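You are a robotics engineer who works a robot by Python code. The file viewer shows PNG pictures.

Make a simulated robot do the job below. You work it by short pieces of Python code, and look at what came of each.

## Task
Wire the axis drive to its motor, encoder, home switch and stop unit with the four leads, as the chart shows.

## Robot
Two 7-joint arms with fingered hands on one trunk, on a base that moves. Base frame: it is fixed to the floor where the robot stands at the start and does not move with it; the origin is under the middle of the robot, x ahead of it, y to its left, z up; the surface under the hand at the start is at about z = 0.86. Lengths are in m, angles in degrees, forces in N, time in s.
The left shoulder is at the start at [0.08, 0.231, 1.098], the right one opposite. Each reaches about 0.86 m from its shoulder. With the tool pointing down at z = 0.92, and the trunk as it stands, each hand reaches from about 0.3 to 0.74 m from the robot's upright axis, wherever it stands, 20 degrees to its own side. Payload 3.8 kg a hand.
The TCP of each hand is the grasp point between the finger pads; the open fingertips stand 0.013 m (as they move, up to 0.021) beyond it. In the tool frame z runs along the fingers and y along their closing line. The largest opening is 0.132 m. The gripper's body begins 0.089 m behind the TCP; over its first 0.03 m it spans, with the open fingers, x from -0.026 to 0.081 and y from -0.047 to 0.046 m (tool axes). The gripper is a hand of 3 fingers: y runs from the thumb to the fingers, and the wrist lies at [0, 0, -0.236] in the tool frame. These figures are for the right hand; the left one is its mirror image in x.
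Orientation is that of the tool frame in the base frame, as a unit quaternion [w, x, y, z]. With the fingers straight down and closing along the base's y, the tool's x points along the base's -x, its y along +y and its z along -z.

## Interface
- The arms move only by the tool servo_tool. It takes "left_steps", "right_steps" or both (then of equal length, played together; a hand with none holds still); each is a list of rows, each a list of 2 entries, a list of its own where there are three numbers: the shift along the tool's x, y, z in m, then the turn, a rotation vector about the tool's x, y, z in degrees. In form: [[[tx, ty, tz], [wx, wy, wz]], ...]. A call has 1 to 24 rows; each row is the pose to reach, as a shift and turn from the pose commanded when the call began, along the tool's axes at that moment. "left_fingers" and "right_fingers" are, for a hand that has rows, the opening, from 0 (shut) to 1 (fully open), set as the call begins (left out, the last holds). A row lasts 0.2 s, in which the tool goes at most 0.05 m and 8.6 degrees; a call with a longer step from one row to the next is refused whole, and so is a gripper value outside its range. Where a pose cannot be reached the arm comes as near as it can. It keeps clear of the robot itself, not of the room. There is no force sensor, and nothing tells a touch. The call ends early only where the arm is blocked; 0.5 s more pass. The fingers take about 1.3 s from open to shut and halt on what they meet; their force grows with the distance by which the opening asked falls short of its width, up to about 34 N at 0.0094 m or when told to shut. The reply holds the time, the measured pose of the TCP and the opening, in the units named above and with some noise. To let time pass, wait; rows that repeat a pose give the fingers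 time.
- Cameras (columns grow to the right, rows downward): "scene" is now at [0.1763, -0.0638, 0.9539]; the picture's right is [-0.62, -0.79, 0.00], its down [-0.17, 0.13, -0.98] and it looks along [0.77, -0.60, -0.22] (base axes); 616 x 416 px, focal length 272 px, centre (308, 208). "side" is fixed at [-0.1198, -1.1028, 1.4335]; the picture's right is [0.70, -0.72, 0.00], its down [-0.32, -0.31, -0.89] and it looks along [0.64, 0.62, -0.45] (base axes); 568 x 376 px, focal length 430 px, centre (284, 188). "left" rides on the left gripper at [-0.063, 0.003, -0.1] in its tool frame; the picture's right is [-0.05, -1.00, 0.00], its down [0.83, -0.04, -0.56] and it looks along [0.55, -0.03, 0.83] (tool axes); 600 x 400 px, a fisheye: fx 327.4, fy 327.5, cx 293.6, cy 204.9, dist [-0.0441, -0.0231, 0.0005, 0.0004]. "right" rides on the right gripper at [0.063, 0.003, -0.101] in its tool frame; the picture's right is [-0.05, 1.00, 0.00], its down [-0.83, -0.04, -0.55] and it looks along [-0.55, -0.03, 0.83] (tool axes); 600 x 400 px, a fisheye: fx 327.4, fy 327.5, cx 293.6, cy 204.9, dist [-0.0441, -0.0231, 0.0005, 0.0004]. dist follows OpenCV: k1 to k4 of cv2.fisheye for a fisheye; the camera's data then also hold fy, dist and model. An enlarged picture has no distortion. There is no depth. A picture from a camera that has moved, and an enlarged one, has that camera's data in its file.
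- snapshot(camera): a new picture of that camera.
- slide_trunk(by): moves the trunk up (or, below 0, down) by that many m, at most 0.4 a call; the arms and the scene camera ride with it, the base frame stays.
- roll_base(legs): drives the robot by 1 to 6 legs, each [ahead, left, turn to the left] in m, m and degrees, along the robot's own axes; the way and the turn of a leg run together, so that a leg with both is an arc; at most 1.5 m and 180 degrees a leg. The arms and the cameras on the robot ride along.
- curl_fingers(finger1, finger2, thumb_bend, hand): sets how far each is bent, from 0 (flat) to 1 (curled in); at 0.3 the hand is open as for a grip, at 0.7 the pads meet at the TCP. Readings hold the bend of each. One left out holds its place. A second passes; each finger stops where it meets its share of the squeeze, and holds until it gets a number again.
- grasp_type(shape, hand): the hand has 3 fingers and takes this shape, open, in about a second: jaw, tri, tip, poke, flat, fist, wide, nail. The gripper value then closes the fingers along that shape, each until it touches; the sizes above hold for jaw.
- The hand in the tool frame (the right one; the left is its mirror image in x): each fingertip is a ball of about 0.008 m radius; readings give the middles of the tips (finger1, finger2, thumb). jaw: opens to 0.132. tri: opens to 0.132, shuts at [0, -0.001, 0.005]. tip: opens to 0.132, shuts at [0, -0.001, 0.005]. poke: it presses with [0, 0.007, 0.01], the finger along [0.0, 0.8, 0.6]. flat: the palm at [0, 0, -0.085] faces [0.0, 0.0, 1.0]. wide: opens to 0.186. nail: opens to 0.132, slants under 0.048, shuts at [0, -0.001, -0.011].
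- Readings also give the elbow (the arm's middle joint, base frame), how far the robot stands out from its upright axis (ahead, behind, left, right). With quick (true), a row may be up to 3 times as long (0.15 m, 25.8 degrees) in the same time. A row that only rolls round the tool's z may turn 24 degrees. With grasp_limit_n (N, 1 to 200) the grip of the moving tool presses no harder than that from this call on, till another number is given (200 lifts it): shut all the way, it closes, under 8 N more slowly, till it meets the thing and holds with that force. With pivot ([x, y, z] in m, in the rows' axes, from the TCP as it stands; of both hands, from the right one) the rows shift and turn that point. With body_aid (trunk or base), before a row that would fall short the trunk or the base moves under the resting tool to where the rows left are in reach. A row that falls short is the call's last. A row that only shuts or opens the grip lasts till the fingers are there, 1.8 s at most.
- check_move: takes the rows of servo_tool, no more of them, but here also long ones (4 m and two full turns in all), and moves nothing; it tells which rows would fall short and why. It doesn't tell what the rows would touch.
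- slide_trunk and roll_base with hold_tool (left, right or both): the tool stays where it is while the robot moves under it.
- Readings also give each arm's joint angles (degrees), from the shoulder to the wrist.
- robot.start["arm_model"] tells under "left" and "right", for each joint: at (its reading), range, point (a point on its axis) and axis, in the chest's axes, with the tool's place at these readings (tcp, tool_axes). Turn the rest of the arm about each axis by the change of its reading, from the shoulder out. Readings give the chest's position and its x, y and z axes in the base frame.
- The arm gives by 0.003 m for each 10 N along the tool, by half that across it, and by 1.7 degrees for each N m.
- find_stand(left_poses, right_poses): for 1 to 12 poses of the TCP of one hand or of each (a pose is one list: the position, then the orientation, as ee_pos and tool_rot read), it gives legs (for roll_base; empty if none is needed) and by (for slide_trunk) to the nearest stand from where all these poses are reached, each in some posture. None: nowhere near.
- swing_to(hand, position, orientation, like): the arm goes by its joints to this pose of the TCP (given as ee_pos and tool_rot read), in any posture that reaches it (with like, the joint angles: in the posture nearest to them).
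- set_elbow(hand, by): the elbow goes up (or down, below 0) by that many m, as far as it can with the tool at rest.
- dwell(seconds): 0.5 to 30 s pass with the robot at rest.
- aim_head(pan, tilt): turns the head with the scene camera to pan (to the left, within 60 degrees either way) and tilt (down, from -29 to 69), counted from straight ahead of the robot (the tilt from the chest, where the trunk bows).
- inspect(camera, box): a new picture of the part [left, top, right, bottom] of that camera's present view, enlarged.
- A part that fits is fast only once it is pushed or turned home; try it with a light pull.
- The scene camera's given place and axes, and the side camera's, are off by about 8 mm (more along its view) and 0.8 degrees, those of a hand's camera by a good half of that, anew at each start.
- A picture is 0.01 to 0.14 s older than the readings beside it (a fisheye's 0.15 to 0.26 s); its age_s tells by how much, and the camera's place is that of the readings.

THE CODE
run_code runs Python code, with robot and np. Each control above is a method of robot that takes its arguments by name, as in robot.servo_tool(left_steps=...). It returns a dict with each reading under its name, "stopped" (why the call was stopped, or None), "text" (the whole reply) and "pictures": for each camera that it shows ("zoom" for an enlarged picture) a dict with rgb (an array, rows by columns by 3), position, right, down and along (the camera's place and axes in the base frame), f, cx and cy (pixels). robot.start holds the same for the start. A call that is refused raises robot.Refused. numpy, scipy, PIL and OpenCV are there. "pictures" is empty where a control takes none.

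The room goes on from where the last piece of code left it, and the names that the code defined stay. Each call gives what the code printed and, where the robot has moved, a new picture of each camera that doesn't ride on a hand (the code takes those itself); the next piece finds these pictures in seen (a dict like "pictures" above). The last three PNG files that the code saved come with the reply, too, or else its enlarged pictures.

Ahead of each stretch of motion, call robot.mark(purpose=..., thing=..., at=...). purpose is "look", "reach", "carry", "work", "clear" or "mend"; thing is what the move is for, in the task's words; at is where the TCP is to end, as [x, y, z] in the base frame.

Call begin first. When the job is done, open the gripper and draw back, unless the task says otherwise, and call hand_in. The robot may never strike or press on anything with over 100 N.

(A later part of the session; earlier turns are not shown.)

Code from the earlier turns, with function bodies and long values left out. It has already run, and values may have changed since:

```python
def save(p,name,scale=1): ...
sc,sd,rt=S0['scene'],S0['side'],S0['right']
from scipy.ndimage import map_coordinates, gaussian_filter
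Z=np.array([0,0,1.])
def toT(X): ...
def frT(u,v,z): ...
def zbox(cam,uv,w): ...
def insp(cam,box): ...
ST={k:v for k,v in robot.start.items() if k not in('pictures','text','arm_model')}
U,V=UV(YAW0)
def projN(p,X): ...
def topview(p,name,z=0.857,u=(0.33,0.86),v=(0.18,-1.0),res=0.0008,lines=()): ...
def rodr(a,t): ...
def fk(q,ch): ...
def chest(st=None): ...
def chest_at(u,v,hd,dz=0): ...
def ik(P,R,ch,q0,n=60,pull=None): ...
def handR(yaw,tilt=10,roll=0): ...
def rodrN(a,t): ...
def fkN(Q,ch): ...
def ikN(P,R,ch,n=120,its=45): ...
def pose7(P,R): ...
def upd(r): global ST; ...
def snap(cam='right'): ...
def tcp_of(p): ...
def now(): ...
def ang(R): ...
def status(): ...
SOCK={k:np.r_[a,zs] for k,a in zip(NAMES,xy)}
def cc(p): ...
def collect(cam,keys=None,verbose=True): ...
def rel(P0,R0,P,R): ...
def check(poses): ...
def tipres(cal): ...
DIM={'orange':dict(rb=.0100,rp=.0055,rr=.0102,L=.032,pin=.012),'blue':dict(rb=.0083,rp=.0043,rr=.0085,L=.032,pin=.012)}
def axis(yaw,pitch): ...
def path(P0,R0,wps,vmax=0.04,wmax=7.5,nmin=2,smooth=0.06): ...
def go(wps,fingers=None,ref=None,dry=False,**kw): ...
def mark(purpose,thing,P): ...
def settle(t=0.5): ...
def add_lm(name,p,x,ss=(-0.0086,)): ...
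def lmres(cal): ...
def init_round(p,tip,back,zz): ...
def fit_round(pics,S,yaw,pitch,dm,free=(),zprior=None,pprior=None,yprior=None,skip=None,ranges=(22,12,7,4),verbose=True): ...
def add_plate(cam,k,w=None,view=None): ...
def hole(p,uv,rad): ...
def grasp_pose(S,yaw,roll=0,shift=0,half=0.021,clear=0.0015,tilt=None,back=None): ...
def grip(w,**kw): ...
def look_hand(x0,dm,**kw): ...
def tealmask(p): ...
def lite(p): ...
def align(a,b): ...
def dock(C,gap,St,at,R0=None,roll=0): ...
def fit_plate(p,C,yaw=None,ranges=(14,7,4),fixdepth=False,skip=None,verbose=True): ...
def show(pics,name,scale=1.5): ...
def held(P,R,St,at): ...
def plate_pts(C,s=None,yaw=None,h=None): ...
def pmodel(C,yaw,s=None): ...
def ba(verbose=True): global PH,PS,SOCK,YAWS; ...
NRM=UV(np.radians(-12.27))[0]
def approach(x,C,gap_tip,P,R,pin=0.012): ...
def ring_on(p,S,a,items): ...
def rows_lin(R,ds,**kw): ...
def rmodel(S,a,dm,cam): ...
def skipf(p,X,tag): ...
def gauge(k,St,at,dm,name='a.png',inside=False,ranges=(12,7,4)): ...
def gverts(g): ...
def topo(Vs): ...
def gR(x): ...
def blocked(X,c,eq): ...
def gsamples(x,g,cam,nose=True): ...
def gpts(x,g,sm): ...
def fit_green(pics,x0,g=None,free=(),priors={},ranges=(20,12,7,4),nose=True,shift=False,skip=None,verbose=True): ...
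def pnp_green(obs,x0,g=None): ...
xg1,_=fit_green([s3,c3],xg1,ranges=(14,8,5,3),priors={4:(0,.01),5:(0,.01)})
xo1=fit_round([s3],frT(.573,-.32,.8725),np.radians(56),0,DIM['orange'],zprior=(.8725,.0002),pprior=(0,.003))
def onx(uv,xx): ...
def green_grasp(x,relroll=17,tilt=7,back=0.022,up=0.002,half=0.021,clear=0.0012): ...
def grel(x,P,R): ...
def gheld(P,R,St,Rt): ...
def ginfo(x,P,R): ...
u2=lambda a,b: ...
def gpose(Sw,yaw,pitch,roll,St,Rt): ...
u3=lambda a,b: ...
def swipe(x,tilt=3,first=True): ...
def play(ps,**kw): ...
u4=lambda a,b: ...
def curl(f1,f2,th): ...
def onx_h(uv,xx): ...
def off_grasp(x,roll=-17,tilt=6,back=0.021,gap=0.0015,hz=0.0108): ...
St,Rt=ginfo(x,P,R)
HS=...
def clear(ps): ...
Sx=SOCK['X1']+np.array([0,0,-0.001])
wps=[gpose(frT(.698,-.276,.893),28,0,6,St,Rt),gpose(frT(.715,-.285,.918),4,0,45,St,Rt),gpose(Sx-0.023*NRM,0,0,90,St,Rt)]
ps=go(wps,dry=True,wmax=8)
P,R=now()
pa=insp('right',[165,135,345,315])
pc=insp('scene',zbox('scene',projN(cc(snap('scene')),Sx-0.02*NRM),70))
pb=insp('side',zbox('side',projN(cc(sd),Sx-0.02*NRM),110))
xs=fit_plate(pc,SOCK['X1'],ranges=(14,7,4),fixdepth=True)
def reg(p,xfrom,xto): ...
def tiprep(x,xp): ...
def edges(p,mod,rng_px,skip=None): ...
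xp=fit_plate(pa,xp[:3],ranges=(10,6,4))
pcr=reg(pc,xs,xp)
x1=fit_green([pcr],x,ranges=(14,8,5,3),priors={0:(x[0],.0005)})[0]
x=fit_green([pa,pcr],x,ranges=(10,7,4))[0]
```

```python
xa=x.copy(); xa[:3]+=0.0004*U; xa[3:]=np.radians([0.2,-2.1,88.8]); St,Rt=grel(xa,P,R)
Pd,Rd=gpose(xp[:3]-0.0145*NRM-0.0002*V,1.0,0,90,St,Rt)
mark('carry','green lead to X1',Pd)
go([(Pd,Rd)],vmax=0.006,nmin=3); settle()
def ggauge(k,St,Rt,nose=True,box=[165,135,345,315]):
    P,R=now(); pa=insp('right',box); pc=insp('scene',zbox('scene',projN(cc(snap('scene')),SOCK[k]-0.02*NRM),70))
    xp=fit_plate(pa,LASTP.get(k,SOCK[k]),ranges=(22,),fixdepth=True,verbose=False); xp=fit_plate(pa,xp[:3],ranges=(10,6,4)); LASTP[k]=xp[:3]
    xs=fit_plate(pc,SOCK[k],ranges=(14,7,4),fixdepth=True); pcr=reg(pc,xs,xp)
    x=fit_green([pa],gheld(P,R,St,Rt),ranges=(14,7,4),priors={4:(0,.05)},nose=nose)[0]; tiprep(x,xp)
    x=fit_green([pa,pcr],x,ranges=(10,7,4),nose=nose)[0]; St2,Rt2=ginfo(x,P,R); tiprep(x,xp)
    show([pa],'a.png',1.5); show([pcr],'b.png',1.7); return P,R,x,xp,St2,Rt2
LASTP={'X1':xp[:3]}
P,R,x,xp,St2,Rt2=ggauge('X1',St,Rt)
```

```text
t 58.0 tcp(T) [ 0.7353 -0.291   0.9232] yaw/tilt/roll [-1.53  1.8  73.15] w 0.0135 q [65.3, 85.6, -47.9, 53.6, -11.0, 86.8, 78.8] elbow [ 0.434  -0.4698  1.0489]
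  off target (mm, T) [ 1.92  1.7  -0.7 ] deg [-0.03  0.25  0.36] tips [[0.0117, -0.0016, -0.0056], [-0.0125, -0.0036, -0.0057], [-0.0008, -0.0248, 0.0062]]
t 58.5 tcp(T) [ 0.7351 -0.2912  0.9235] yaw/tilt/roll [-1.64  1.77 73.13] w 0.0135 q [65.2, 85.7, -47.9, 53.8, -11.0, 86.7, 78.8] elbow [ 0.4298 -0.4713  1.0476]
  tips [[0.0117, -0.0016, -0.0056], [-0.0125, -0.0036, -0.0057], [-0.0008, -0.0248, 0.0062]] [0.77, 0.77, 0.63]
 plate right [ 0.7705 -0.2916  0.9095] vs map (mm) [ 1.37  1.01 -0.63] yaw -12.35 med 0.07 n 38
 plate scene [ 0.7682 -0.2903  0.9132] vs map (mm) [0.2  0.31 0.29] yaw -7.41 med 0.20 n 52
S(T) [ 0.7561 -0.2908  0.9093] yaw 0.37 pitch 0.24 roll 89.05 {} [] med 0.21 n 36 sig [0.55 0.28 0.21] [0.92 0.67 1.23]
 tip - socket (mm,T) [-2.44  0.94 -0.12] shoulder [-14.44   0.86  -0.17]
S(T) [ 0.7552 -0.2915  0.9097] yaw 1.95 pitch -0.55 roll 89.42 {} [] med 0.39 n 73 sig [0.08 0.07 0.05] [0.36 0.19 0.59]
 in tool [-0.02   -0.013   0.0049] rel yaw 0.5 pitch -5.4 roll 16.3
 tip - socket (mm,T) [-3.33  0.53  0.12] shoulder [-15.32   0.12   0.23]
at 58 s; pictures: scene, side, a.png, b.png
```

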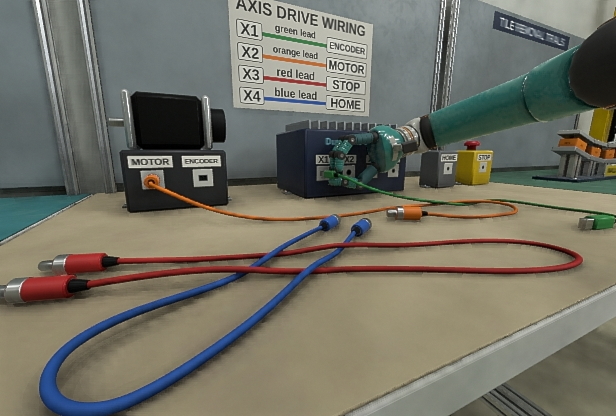

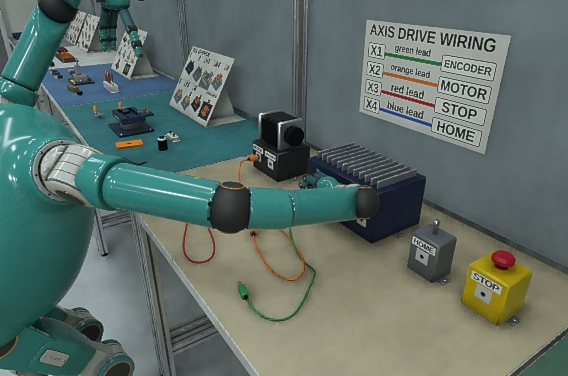

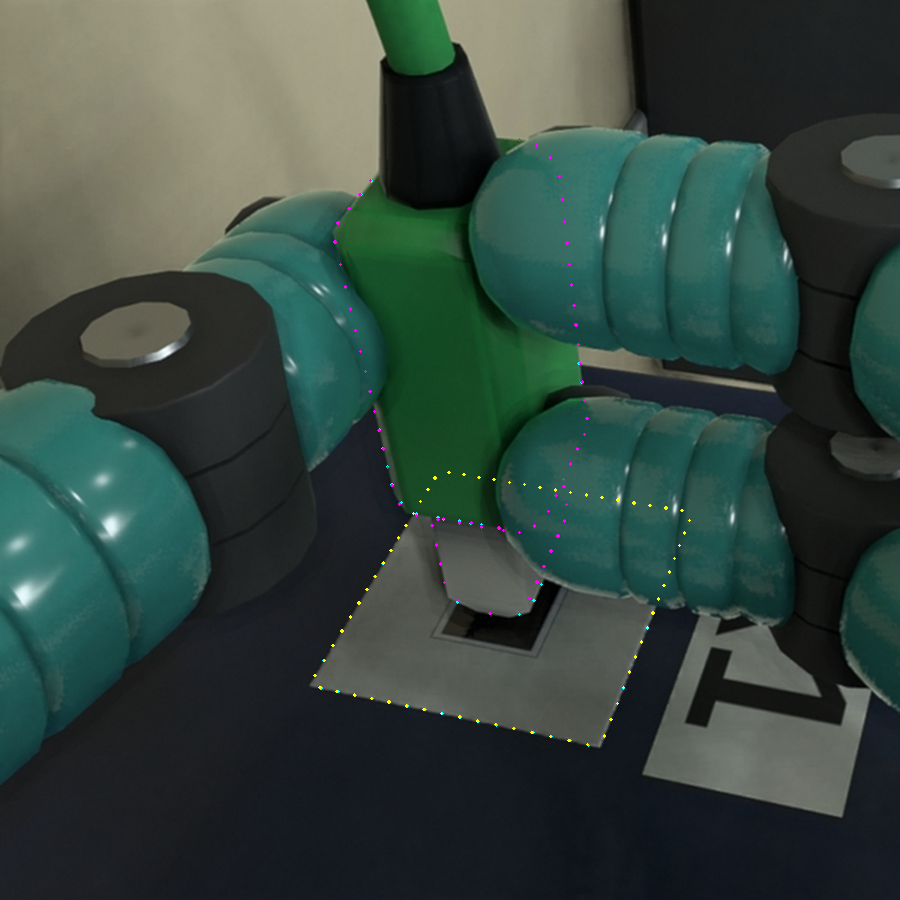

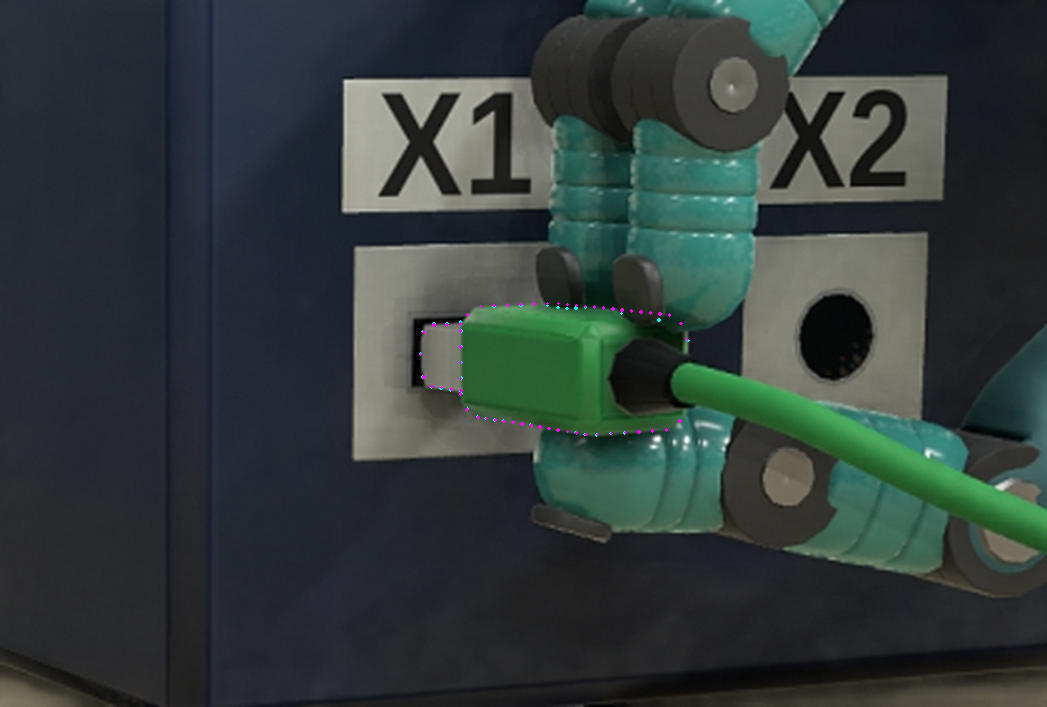

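```python
import inspect as _ins
P,R=status(); print(ST['right_fingertips'],ST['right_bend'])
P,R,x,xp,St2,Rt2=ggauge('X1',St2,Rt2,nose=True)
save(snap('scene'),'c.png',1.6)
```

```text
t 58.5 tcp(T) [ 0.7351 -0.2912  0.9235] yaw/tilt/roll [-1.64  1.77 73.13] w 0.0135 q [65.2, 85.7, -47.9, 53.8, -11.0, 86.7, 78.8] elbow [ 0.4298 -0.4713  1.0476]
[[0.0117, -0.0016, -0.0056], [-0.0125, -0.0036, -0.0057], [-0.0008, -0.0248, 0.0062]] [0.77, 0.77, 0.63]
 plate right [ 0.7705 -0.2916  0.9095] vs map (mm) [-0. -0.  0.] yaw -12.35 med 0.07 n 38
 plate scene [ 0.7682 -0.2903  0.9132] vs map (mm) [0.2  0.31 0.29] yaw -7.40 med 0.20 n 52
S(T) [ 0.7561 -0.2908  0.9093] yaw 0.47 pitch 0.24 roll 89.17 {} [] med 0.16 n 35 sig [0.55 0.28 0.21] [0.89 0.66 1.25]
 tip - socket (mm,T) [-2.46  0.94 -0.11] shoulder [-14.46   0.84  -0.16]
S(T) [ 0.7552 -0.2915  0.9097] yaw 1.97 pitch -0.57 roll 89.35 {} [] med 0.38 n 74 sig [0.08 0.07 0.05] [0.36 0.19 0.57]
 in tool [-0.02   -0.013   0.0049] rel yaw 0.5 pitch -5.4 roll 16.2
 tip - socket (mm,T) [-3.33  0.53  0.12] shoulder [-15.32   0.12   0.24]
at 58 s; pictures: a.png, b.png, c.png
```

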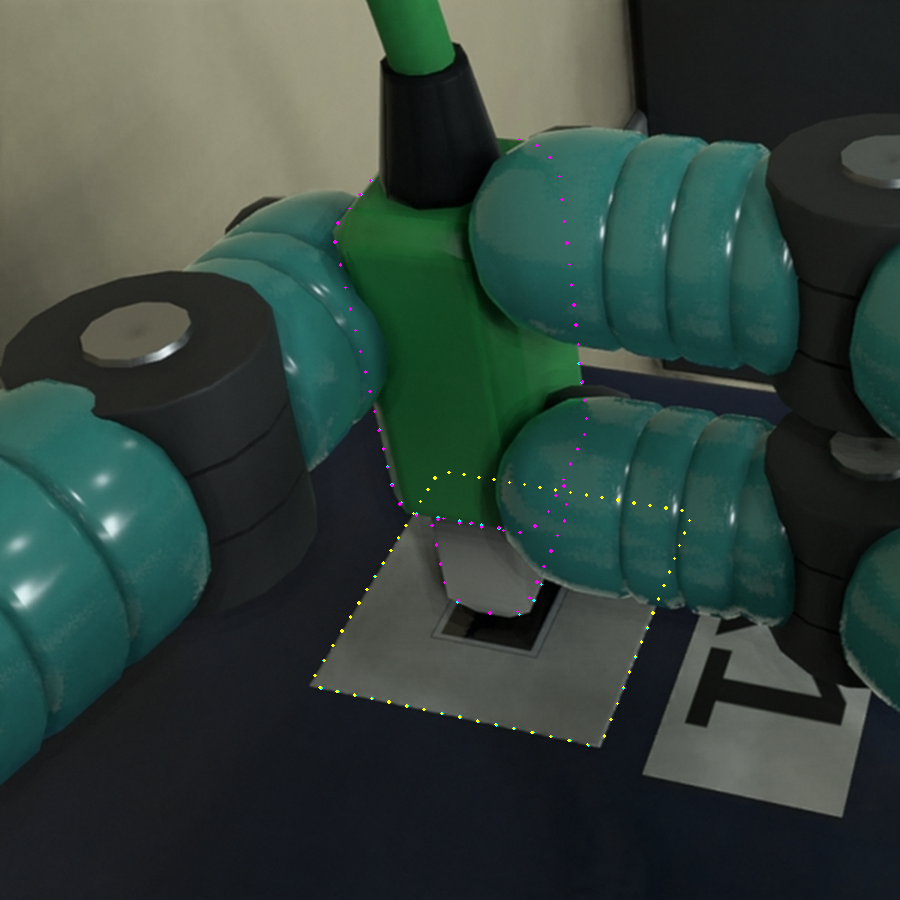

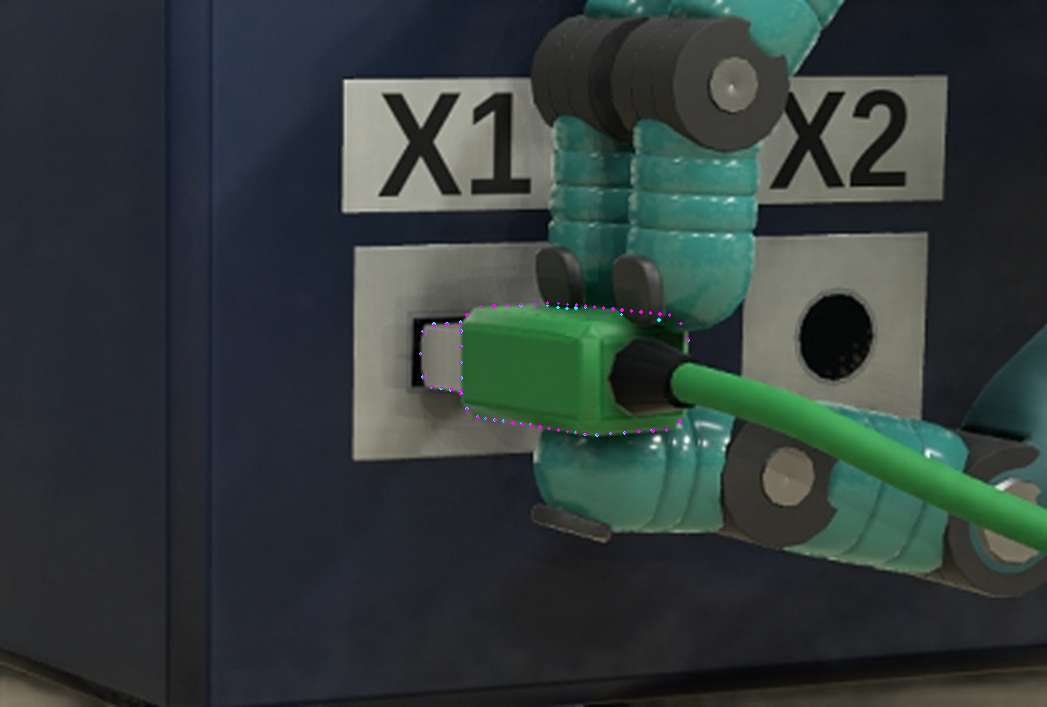

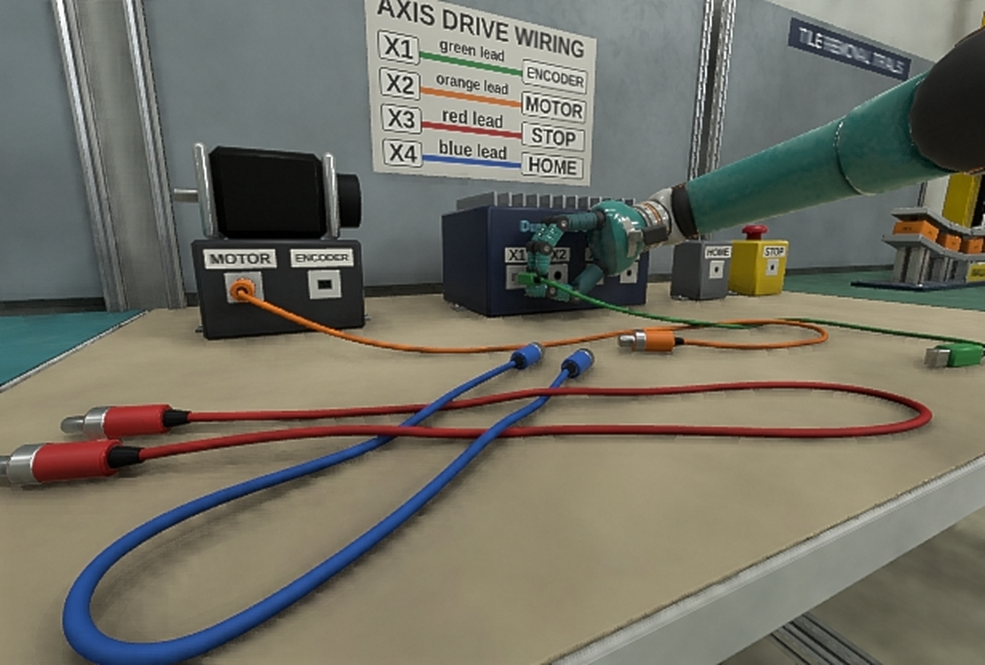

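```python
Vd=np.cross(Z,NRM)
mark('work','green plug into X1',P+0.0148*NRM)
d0=-0.0006*Vd
rows_lin(R,[d0+0.001*NRM,d0+0.003*NRM,d0+0.0055*NRM,d0+0.008*NRM,d0+0.0105*NRM])
P,R,x,xp,St2,Rt2=ggauge('X1',St2,Rt2,nose=False)
```

```text
t 59.8 tcp(T) [ 0.7427 -0.2925  0.9247] yaw/tilt/roll [-2.04  1.2  73.08] w 0.0135 q [68.0, 83.3, -48.5, 49.1, -12.9, 89.2, 79.6] elbow [ 0.4423 -0.4626  1.0435]
  asked (mm,T) [10.5  -0.59  0.  ] went [ 7.67 -1.29  1.22] tips [[0.0117, -0.0016, -0.0056], [-0.0125, -0.0036, -0.0057], [-0.0008, -0.0248, 0.0062]]
 plate right [ 0.7708 -0.2916  0.9106] vs map (mm) [-0.12 -0.1   0.08] yaw -12.29 med 0.07 n 32
 plate scene [ 0.7679 -0.2909  0.9131] vs map (mm) [-0.14 -0.3   0.23] yaw -12.33 med 0.05 n 42
S(T) [ 0.7655 -0.2904  0.9101] yaw -2.93 pitch 2.81 roll 89.69 {} [] med 0.33 n 25 sig [0.68 0.35 0.35] [2.49 0.8  1.73]
 tip - socket (mm,T) [6.73 0.59 0.11] shoulder [-5.24  1.2  -0.48]
S(T) [ 0.7635 -0.2916  0.9109] yaw 2.26 pitch 0.58 roll 90.22 {} [] med 0.60 n 52 sig [0.1  0.17 0.09] [1.05 0.5  0.94]
 in tool [-0.0206 -0.0127  0.006 ] rel yaw 1.8 pitch -5.1 roll 17.3
 tip - socket (mm,T) [4.73 0.49 0.48] shoulder [-7.26  0.02  0.36]
at 60 s; pictures: scene, side, a.png, b.png
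```

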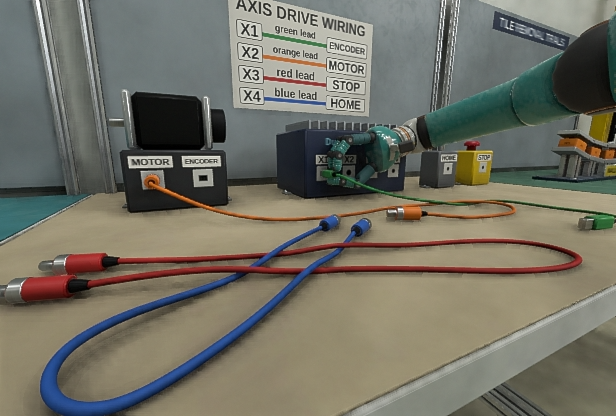

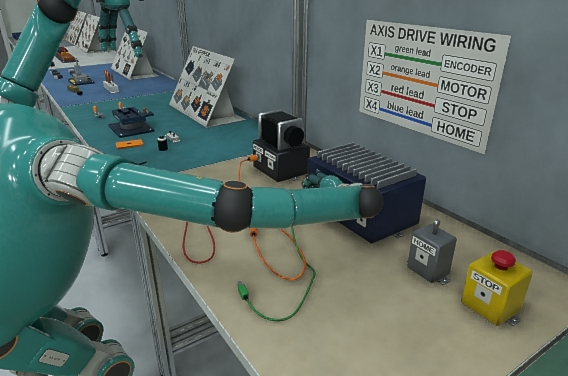

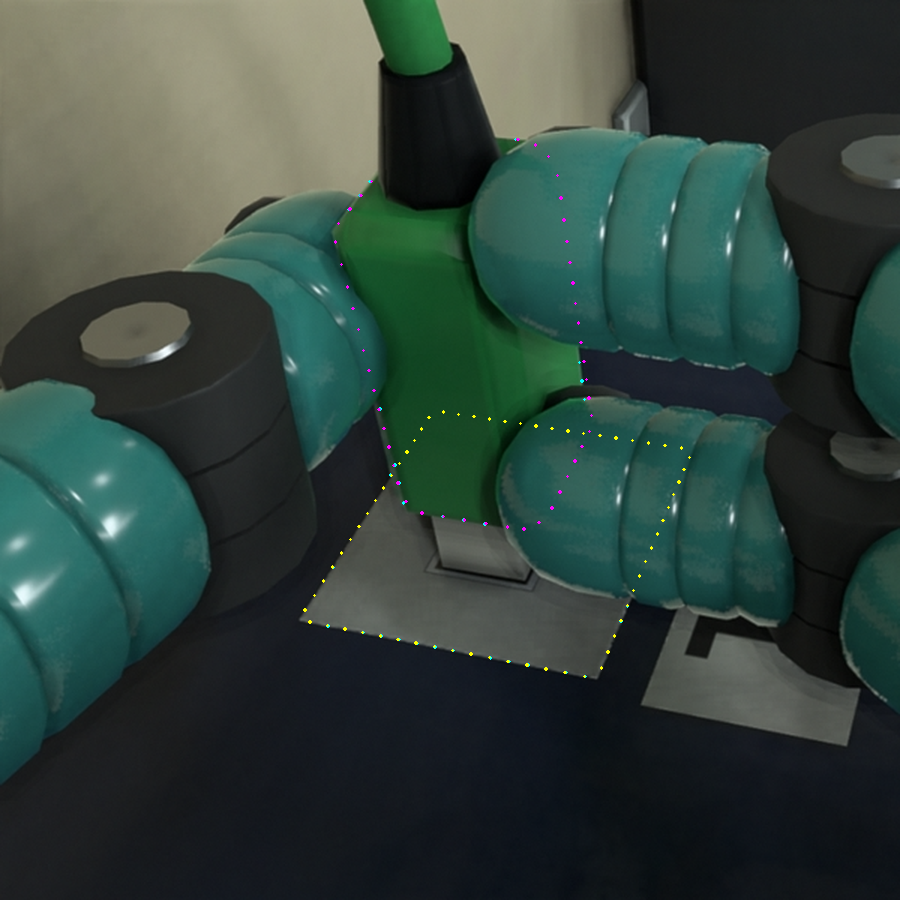

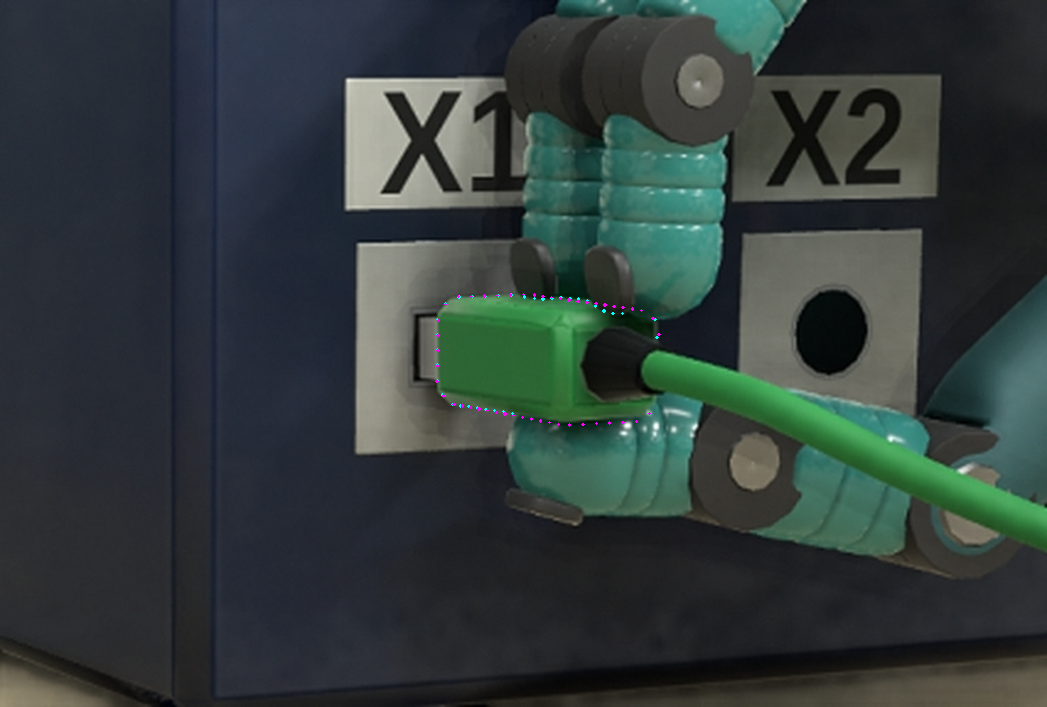

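```python
for zt in (0,-0.05,-0.09,-0.12,-0.14,-0.17,-0.2,-0.236):
    print(zt, toT(P+R@np.array([0,0,zt])), toT(P+R@np.array([-0.028,0,zt])))
pa=insp('side',[280,130,430,250]); save(pa,'a.png',1.0)
pb=insp('scene',[300,100,440,200]); save(pb,'b.png',1.0)
save(snap('right'),'c.png',1.6)
```

```text
0 [ 0.7427 -0.2925  0.9247] [ 0.7707 -0.2941  0.9249]
-0.05 [ 0.74   -0.3403  0.9392] [ 0.7679 -0.3418  0.9394]
-0.09 [ 0.7378 -0.3785  0.9509] [ 0.7657 -0.38    0.951 ]
-0.12 [ 0.7361 -0.4071  0.9596] [ 0.7641 -0.4087  0.9598]
-0.14 [ 0.735  -0.4262  0.9654] [ 0.763  -0.4278  0.9656]
-0.17 [ 0.7334 -0.4549  0.9742] [ 0.7613 -0.4564  0.9743]
-0.2 [ 0.7317 -0.4835  0.9829] [ 0.7597 -0.4851  0.9831]
-0.236 [ 0.7298 -0.5179  0.9934] [ 0.7577 -0.5195  0.9935]
at 60 s; pictures: a.png, b.png, c.png
```

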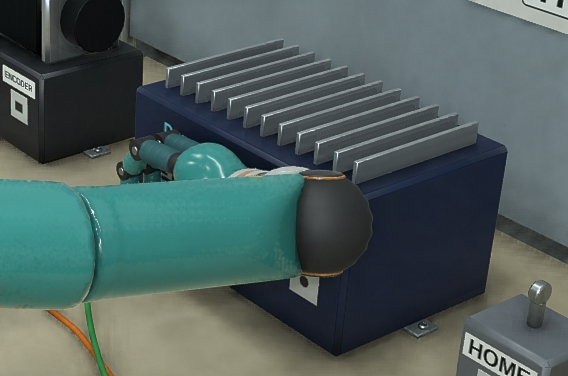

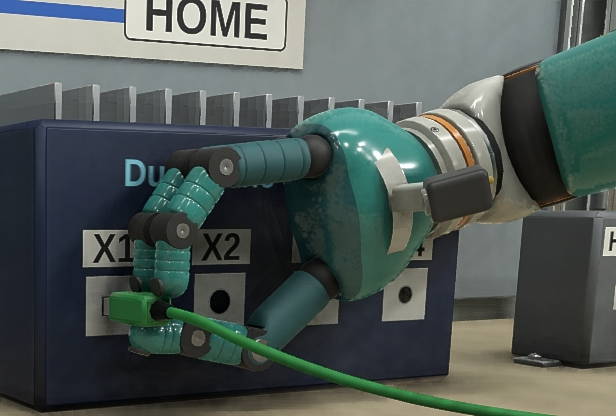

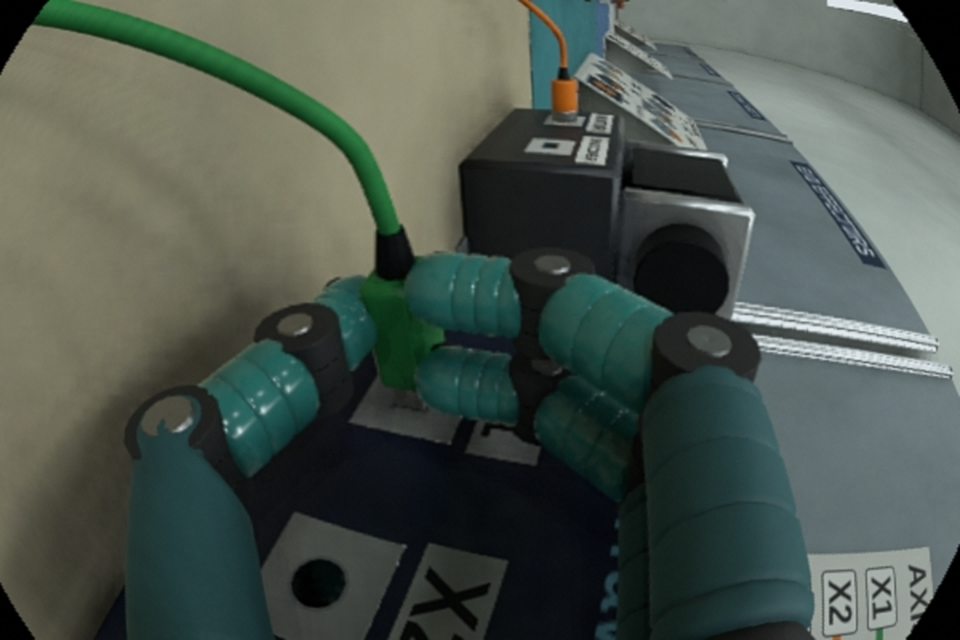

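```python
def pivot_rows(P,R,C,steps):
    """steps: (shift base, yaw deg, pitch-up deg) about point C"""
    out=[]
    for d,yw,pt in steps:
        Q=rodr(Z,np.radians(yw))@rodr(Vd,np.radians(-pt)); out.append((C+Q@(P-C)+d,Q@R))
    return out
C=x[:3]+0.005*NRM
ps=pivot_rows(P,R,C,[(0.001*NRM,-1.2,0.8),(0.003*NRM,-2.2,1.5),(0.006*NRM,-2.8,2),(0.009*NRM,-3,2)])
print([np.round(toT(p+r@np.array([0,0,-0.236])),4) for p,r in ps])
P0=P.copy(); P,R=play(ps); print('went',toT(P-P0)*1000, ST['right_fingertips'])
P,R,x,xp,St2,Rt2=ggauge('X1',St2,Rt2,nose=False)
```

```text
[array([ 0.7249, -0.517 ,  0.9928]), array([ 0.722 , -0.5162,  0.9923]), array([ 0.7219, -0.5156,  0.992 ]), array([ 0.7241, -0.5154,  0.992 ])]
t 61.1 tcp(T) [ 0.7488 -0.2906  0.9246] yaw/tilt/roll [ 1.43  7.94 72.87] w 0.0136 q [65.4, 85.0, -47.4, 53.1, -11.3, 83.7, 78.3] elbow [ 0.4333 -0.4658  1.0443]
  off [-2.48  0.49  0.81]
went [ 6.0486  1.8714 -0.0944] [[0.0117, -0.0016, -0.0056], [-0.0122, -0.0033, -0.0069], [-0.0008, -0.0248, 0.0062]]
 plate right [ 0.7709 -0.2915  0.9112] vs map (mm) [-0.09 -0.05 -0.08] yaw -12.17 med 0.14 n 33
 plate scene [ 0.7679 -0.291   0.9131] vs map (mm) [-0.17 -0.35  0.21] yaw -12.33 med 0.12 n 36
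S(T) [ 0.7699 -0.2911  0.9111] yaw -0.90 pitch 1.77 roll 88.61 {} [] med 0.21 n 26 sig [0.85 0.24 0.22] [2.13 1.12 1.43]
 tip - socket (mm,T) [11.02  0.17  0.24] shoulder [-0.97  0.36 -0.13]
S(T) [ 0.77   -0.2912  0.9111] yaw -1.34 pitch 1.88 roll 90.62 {} [] med 0.53 n 47 sig [0.11 0.13 0.1 ] [0.78 0.49 0.91]
 in tool [-0.0206 -0.0132  0.0059] rel yaw 1.0 pitch -4.7 roll 17.8
 tip - socket (mm,T) [11.08  0.05  0.35] shoulder [-0.91  0.33 -0.05]
at 61 s; pictures: scene, side, a.png, b.png
```

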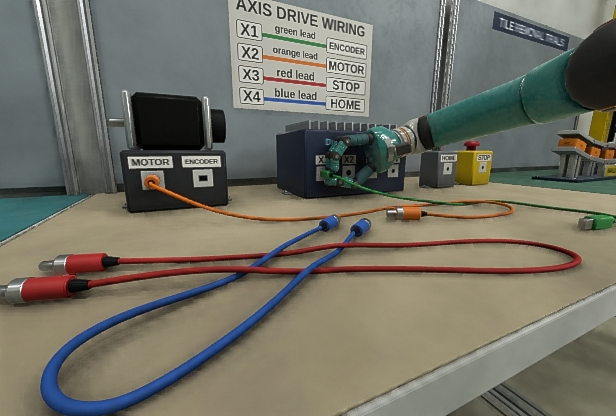

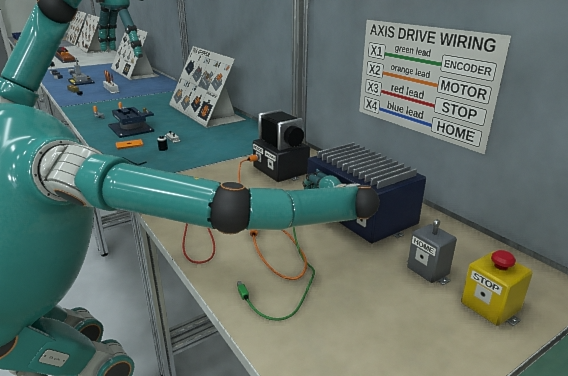

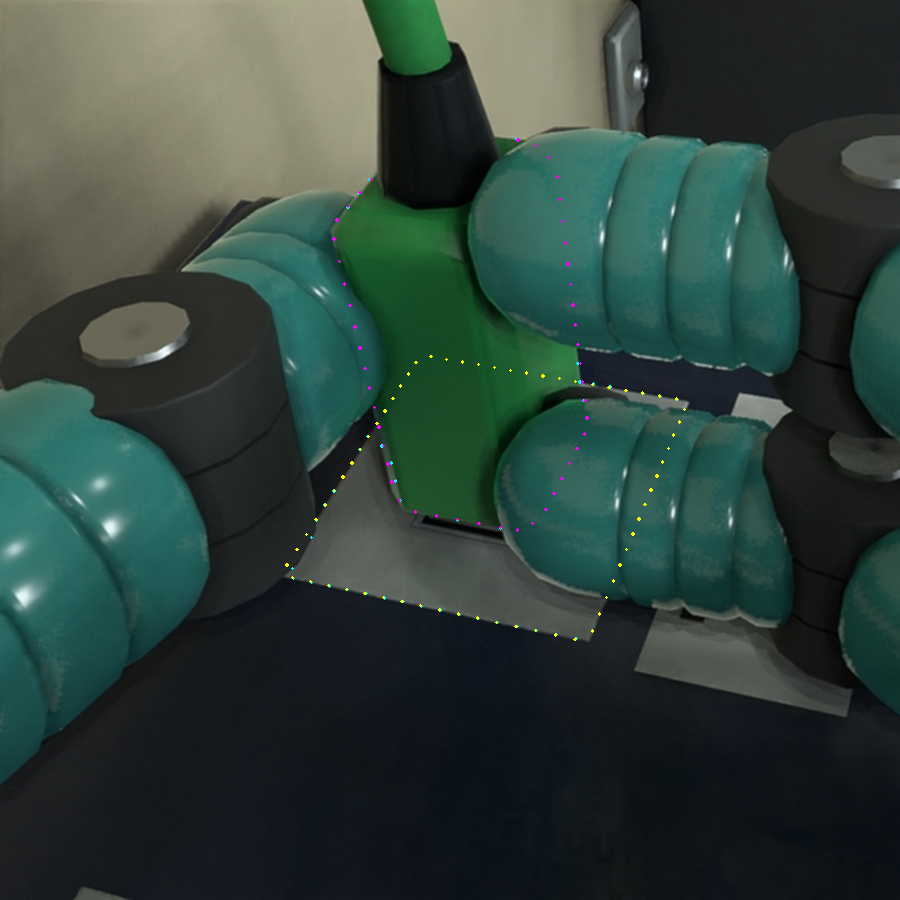

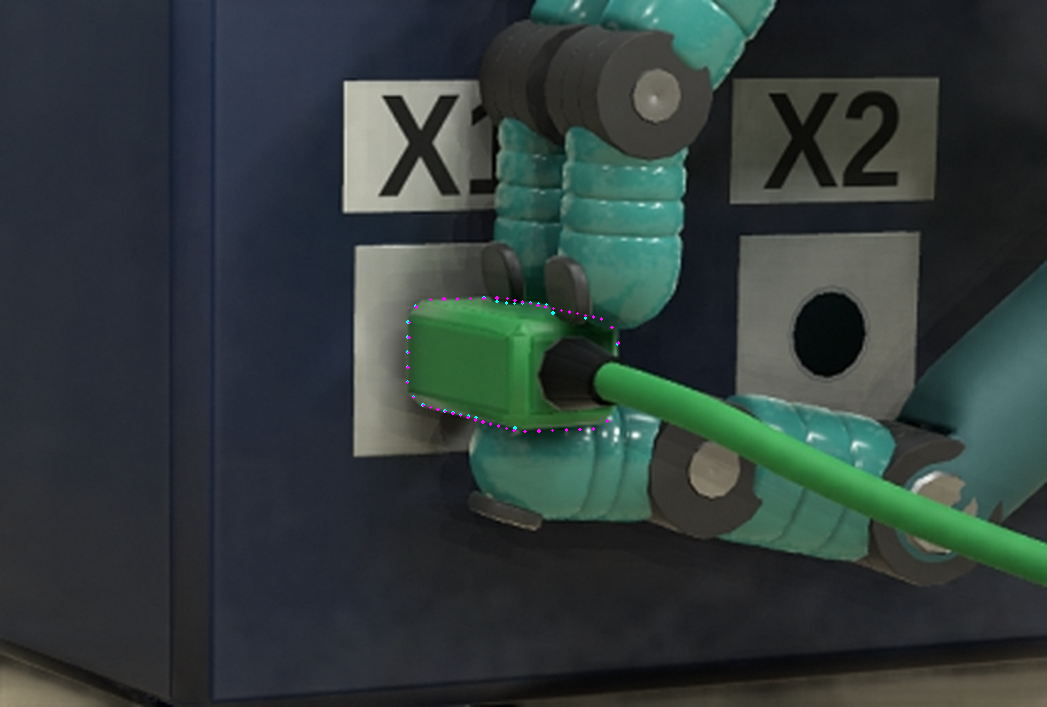

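```python
mark('work','green plug in X1: light pull',P)
rows_lin(R,[-0.005*NRM,-0.009*NRM])
P,R,x,xp,St2,Rt2=ggauge('X1',St2,Rt2,nose=False)
```

```text
t 62.0 tcp(T) [ 0.7478 -0.2911  0.9242] yaw/tilt/roll [ 2.3   9.6  72.85] w 0.0136 q [63.6, 86.5, -46.8, 55.8, -10.0, 81.6, 77.5] elbow [ 0.4258 -0.4782  1.0474]
  asked (mm,T) [-9. -0. -0.] went [-1.01 -0.42 -0.36] tips [[0.0117, -0.0016, -0.0056], [-0.0122, -0.0033, -0.0069], [-0.0008, -0.0248, 0.0062]]
 plate right [ 0.7691 -0.2923  0.9111] vs map (mm) [-1.25 -1.06  0.53] yaw -12.25 med 0.15 n 31
 plate scene [ 0.7679 -0.2909  0.9131] vs map (mm) [-0.13 -0.29  0.25] yaw -12.34 med 0.11 n 35
S(T) [ 0.7688 -0.292   0.911 ] yaw -0.47 pitch 1.77 roll 87.59 {} [] med 0.21 n 24 sig [1.19 0.28 0.28] [2.94 1.58 2.26]
 tip - socket (mm,T) [11.67  0.15  0.22] shoulder [-0.33  0.25 -0.15]
S(T) [ 0.7689 -0.2921  0.9109] yaw -1.52 pitch 1.61 roll 90.08 {} [] med 0.29 n 47 sig [0.08 0.12 0.08] [0.7  0.32 0.74]
 in tool [-0.0204 -0.0133  0.0056] rel yaw 0.4 pitch -5.5 roll 17.2
 tip - socket (mm,T) [11.74 -0.16  0.12] shoulder [-0.25  0.16 -0.22]
at 62 s; pictures: scene, side, a.png, b.png
```

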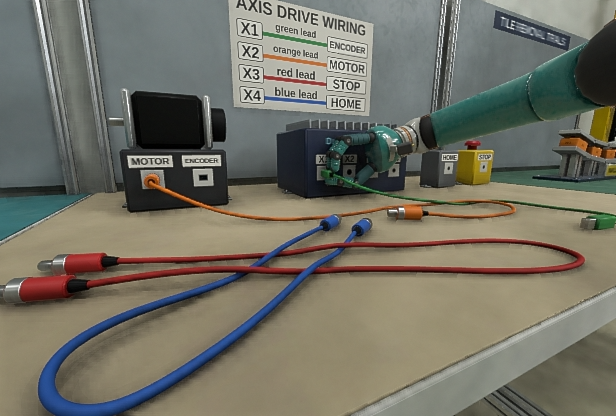

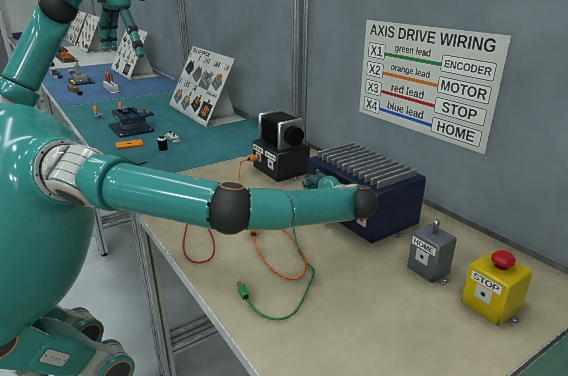

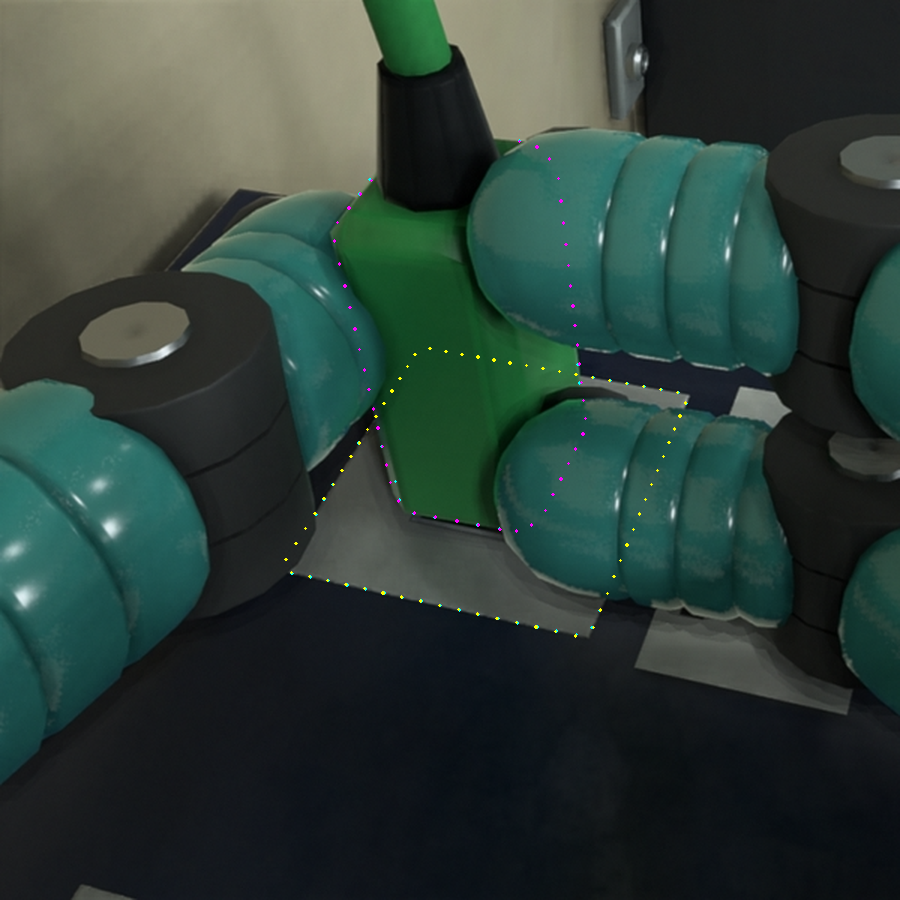

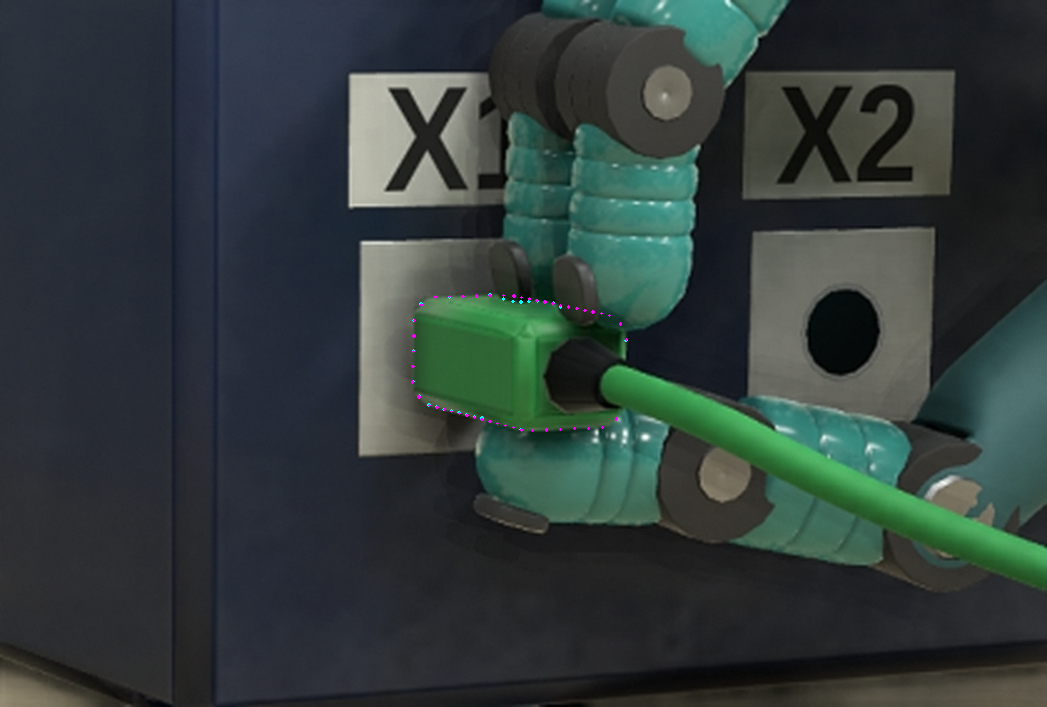

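```python
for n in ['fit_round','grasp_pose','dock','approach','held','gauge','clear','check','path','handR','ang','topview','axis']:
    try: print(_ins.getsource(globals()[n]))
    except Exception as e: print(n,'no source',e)
print(DIM); print(xo1, toT(xo1[:3]), xg1)
sc=snap('scene'); sd=snap('side')
topview(cc(sc),'a.png',z=0.864,u=(0.33,0.80),v=(-0.70,0.15))
topview(cc(sd),'b.png',z=0.864,u=(0.33,0.80),v=(-0.70,0.15))
```

```text
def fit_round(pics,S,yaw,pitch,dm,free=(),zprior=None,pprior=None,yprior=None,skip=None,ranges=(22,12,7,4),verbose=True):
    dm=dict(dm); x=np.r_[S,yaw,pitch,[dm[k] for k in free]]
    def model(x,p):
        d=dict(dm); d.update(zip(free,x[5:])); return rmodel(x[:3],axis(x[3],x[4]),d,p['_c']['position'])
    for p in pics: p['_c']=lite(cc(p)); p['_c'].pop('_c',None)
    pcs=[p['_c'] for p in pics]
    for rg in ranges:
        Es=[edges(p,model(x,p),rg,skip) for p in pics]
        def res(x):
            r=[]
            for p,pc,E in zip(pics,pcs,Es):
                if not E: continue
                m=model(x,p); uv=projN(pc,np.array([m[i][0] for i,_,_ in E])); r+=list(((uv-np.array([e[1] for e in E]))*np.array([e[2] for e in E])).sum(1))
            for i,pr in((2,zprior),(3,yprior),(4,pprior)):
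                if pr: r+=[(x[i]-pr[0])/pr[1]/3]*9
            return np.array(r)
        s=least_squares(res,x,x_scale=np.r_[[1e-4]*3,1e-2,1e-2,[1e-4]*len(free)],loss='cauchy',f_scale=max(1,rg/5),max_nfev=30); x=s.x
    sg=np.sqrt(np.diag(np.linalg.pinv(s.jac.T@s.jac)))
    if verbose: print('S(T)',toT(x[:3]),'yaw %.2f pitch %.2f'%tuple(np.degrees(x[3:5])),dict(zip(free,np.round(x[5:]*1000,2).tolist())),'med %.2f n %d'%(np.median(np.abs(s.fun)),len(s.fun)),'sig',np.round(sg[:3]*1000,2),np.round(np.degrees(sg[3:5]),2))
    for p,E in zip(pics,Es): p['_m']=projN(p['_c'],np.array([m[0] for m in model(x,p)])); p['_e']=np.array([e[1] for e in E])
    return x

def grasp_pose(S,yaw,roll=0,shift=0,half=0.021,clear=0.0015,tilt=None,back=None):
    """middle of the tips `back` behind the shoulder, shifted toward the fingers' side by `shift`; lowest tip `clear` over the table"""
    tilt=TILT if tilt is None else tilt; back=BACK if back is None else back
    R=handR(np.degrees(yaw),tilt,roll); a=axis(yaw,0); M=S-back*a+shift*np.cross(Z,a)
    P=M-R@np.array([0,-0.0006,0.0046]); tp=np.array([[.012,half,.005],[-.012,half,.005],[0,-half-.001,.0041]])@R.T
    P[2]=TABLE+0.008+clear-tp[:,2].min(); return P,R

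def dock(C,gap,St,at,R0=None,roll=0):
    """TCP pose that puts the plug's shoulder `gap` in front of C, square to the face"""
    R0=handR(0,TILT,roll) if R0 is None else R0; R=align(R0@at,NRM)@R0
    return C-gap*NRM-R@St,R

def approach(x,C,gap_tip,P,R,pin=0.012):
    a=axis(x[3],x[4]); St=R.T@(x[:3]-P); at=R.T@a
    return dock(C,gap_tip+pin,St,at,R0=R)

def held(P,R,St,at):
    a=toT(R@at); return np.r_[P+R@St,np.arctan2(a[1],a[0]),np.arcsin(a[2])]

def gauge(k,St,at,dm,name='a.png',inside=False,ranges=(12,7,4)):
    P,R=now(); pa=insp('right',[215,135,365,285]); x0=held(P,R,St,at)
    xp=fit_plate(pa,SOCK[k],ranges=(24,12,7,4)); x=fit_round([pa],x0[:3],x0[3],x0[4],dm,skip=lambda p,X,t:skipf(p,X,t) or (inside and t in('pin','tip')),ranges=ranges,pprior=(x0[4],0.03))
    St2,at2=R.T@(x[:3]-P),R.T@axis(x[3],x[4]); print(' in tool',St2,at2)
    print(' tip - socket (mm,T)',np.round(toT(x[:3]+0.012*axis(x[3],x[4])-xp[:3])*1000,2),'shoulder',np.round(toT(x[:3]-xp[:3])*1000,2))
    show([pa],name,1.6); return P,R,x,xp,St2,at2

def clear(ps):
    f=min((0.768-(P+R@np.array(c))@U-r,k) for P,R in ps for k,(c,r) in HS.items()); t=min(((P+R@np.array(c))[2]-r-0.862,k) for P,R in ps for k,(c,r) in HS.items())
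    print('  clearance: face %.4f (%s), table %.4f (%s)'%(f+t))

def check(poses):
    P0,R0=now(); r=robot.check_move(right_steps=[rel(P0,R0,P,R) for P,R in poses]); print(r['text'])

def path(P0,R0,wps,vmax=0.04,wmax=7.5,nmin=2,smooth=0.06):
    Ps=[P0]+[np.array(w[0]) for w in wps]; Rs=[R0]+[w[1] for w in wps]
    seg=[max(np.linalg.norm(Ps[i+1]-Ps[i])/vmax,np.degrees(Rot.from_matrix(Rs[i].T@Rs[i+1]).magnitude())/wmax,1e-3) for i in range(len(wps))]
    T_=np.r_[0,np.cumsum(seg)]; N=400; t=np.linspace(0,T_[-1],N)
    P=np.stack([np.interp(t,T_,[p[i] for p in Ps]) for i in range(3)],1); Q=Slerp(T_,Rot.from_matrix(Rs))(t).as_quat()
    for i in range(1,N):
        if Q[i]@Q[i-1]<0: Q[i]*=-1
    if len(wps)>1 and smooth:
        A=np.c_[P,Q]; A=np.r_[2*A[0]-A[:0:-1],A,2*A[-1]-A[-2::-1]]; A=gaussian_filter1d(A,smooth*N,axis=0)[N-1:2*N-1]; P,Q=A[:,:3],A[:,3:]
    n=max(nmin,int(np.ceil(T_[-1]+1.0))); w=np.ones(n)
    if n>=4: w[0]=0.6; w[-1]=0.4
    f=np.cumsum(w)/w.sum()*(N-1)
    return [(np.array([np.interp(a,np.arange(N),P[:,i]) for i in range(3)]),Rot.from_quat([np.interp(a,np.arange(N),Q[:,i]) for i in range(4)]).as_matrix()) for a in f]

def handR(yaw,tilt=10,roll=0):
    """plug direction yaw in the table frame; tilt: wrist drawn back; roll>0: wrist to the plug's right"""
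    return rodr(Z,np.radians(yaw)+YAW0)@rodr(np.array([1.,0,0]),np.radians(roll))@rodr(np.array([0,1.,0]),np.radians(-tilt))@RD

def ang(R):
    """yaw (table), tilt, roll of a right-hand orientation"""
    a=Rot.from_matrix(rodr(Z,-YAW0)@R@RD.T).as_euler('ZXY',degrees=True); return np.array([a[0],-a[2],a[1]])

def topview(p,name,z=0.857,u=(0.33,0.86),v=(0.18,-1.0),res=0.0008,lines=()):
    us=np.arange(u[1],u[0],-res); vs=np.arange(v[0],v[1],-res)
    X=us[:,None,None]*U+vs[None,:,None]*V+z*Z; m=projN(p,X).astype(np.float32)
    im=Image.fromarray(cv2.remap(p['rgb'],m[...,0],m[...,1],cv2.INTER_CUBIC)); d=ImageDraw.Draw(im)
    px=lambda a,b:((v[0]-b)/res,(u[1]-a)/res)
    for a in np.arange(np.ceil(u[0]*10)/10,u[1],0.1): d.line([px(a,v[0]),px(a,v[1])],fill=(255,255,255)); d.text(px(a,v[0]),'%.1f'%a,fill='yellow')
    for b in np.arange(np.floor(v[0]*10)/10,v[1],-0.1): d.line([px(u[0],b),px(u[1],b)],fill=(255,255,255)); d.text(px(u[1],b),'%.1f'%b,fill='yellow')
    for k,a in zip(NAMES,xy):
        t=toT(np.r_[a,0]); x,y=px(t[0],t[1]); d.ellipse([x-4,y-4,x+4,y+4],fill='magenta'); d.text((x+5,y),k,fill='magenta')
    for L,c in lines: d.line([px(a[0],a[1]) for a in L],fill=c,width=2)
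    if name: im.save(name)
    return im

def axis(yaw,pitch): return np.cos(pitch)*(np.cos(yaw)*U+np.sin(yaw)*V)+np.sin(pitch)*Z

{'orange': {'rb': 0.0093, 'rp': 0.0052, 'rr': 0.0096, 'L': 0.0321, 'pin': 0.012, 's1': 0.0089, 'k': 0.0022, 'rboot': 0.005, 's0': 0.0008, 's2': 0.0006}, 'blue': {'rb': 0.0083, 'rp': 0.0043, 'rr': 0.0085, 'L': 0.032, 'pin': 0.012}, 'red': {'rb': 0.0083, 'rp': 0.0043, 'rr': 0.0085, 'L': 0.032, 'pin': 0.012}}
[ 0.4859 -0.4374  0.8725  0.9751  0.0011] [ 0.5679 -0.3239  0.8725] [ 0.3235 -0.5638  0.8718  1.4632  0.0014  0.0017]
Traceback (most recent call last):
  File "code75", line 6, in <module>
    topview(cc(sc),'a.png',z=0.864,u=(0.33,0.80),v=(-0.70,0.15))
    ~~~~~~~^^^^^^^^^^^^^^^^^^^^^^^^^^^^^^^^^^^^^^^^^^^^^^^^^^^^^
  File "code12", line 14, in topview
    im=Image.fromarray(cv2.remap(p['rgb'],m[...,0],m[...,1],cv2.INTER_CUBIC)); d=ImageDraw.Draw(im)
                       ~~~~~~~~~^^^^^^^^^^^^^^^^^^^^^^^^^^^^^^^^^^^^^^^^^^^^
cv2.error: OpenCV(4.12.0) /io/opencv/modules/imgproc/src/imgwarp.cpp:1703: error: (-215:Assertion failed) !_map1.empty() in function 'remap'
at 62 s; pictures: none, as the robot has not moved
```

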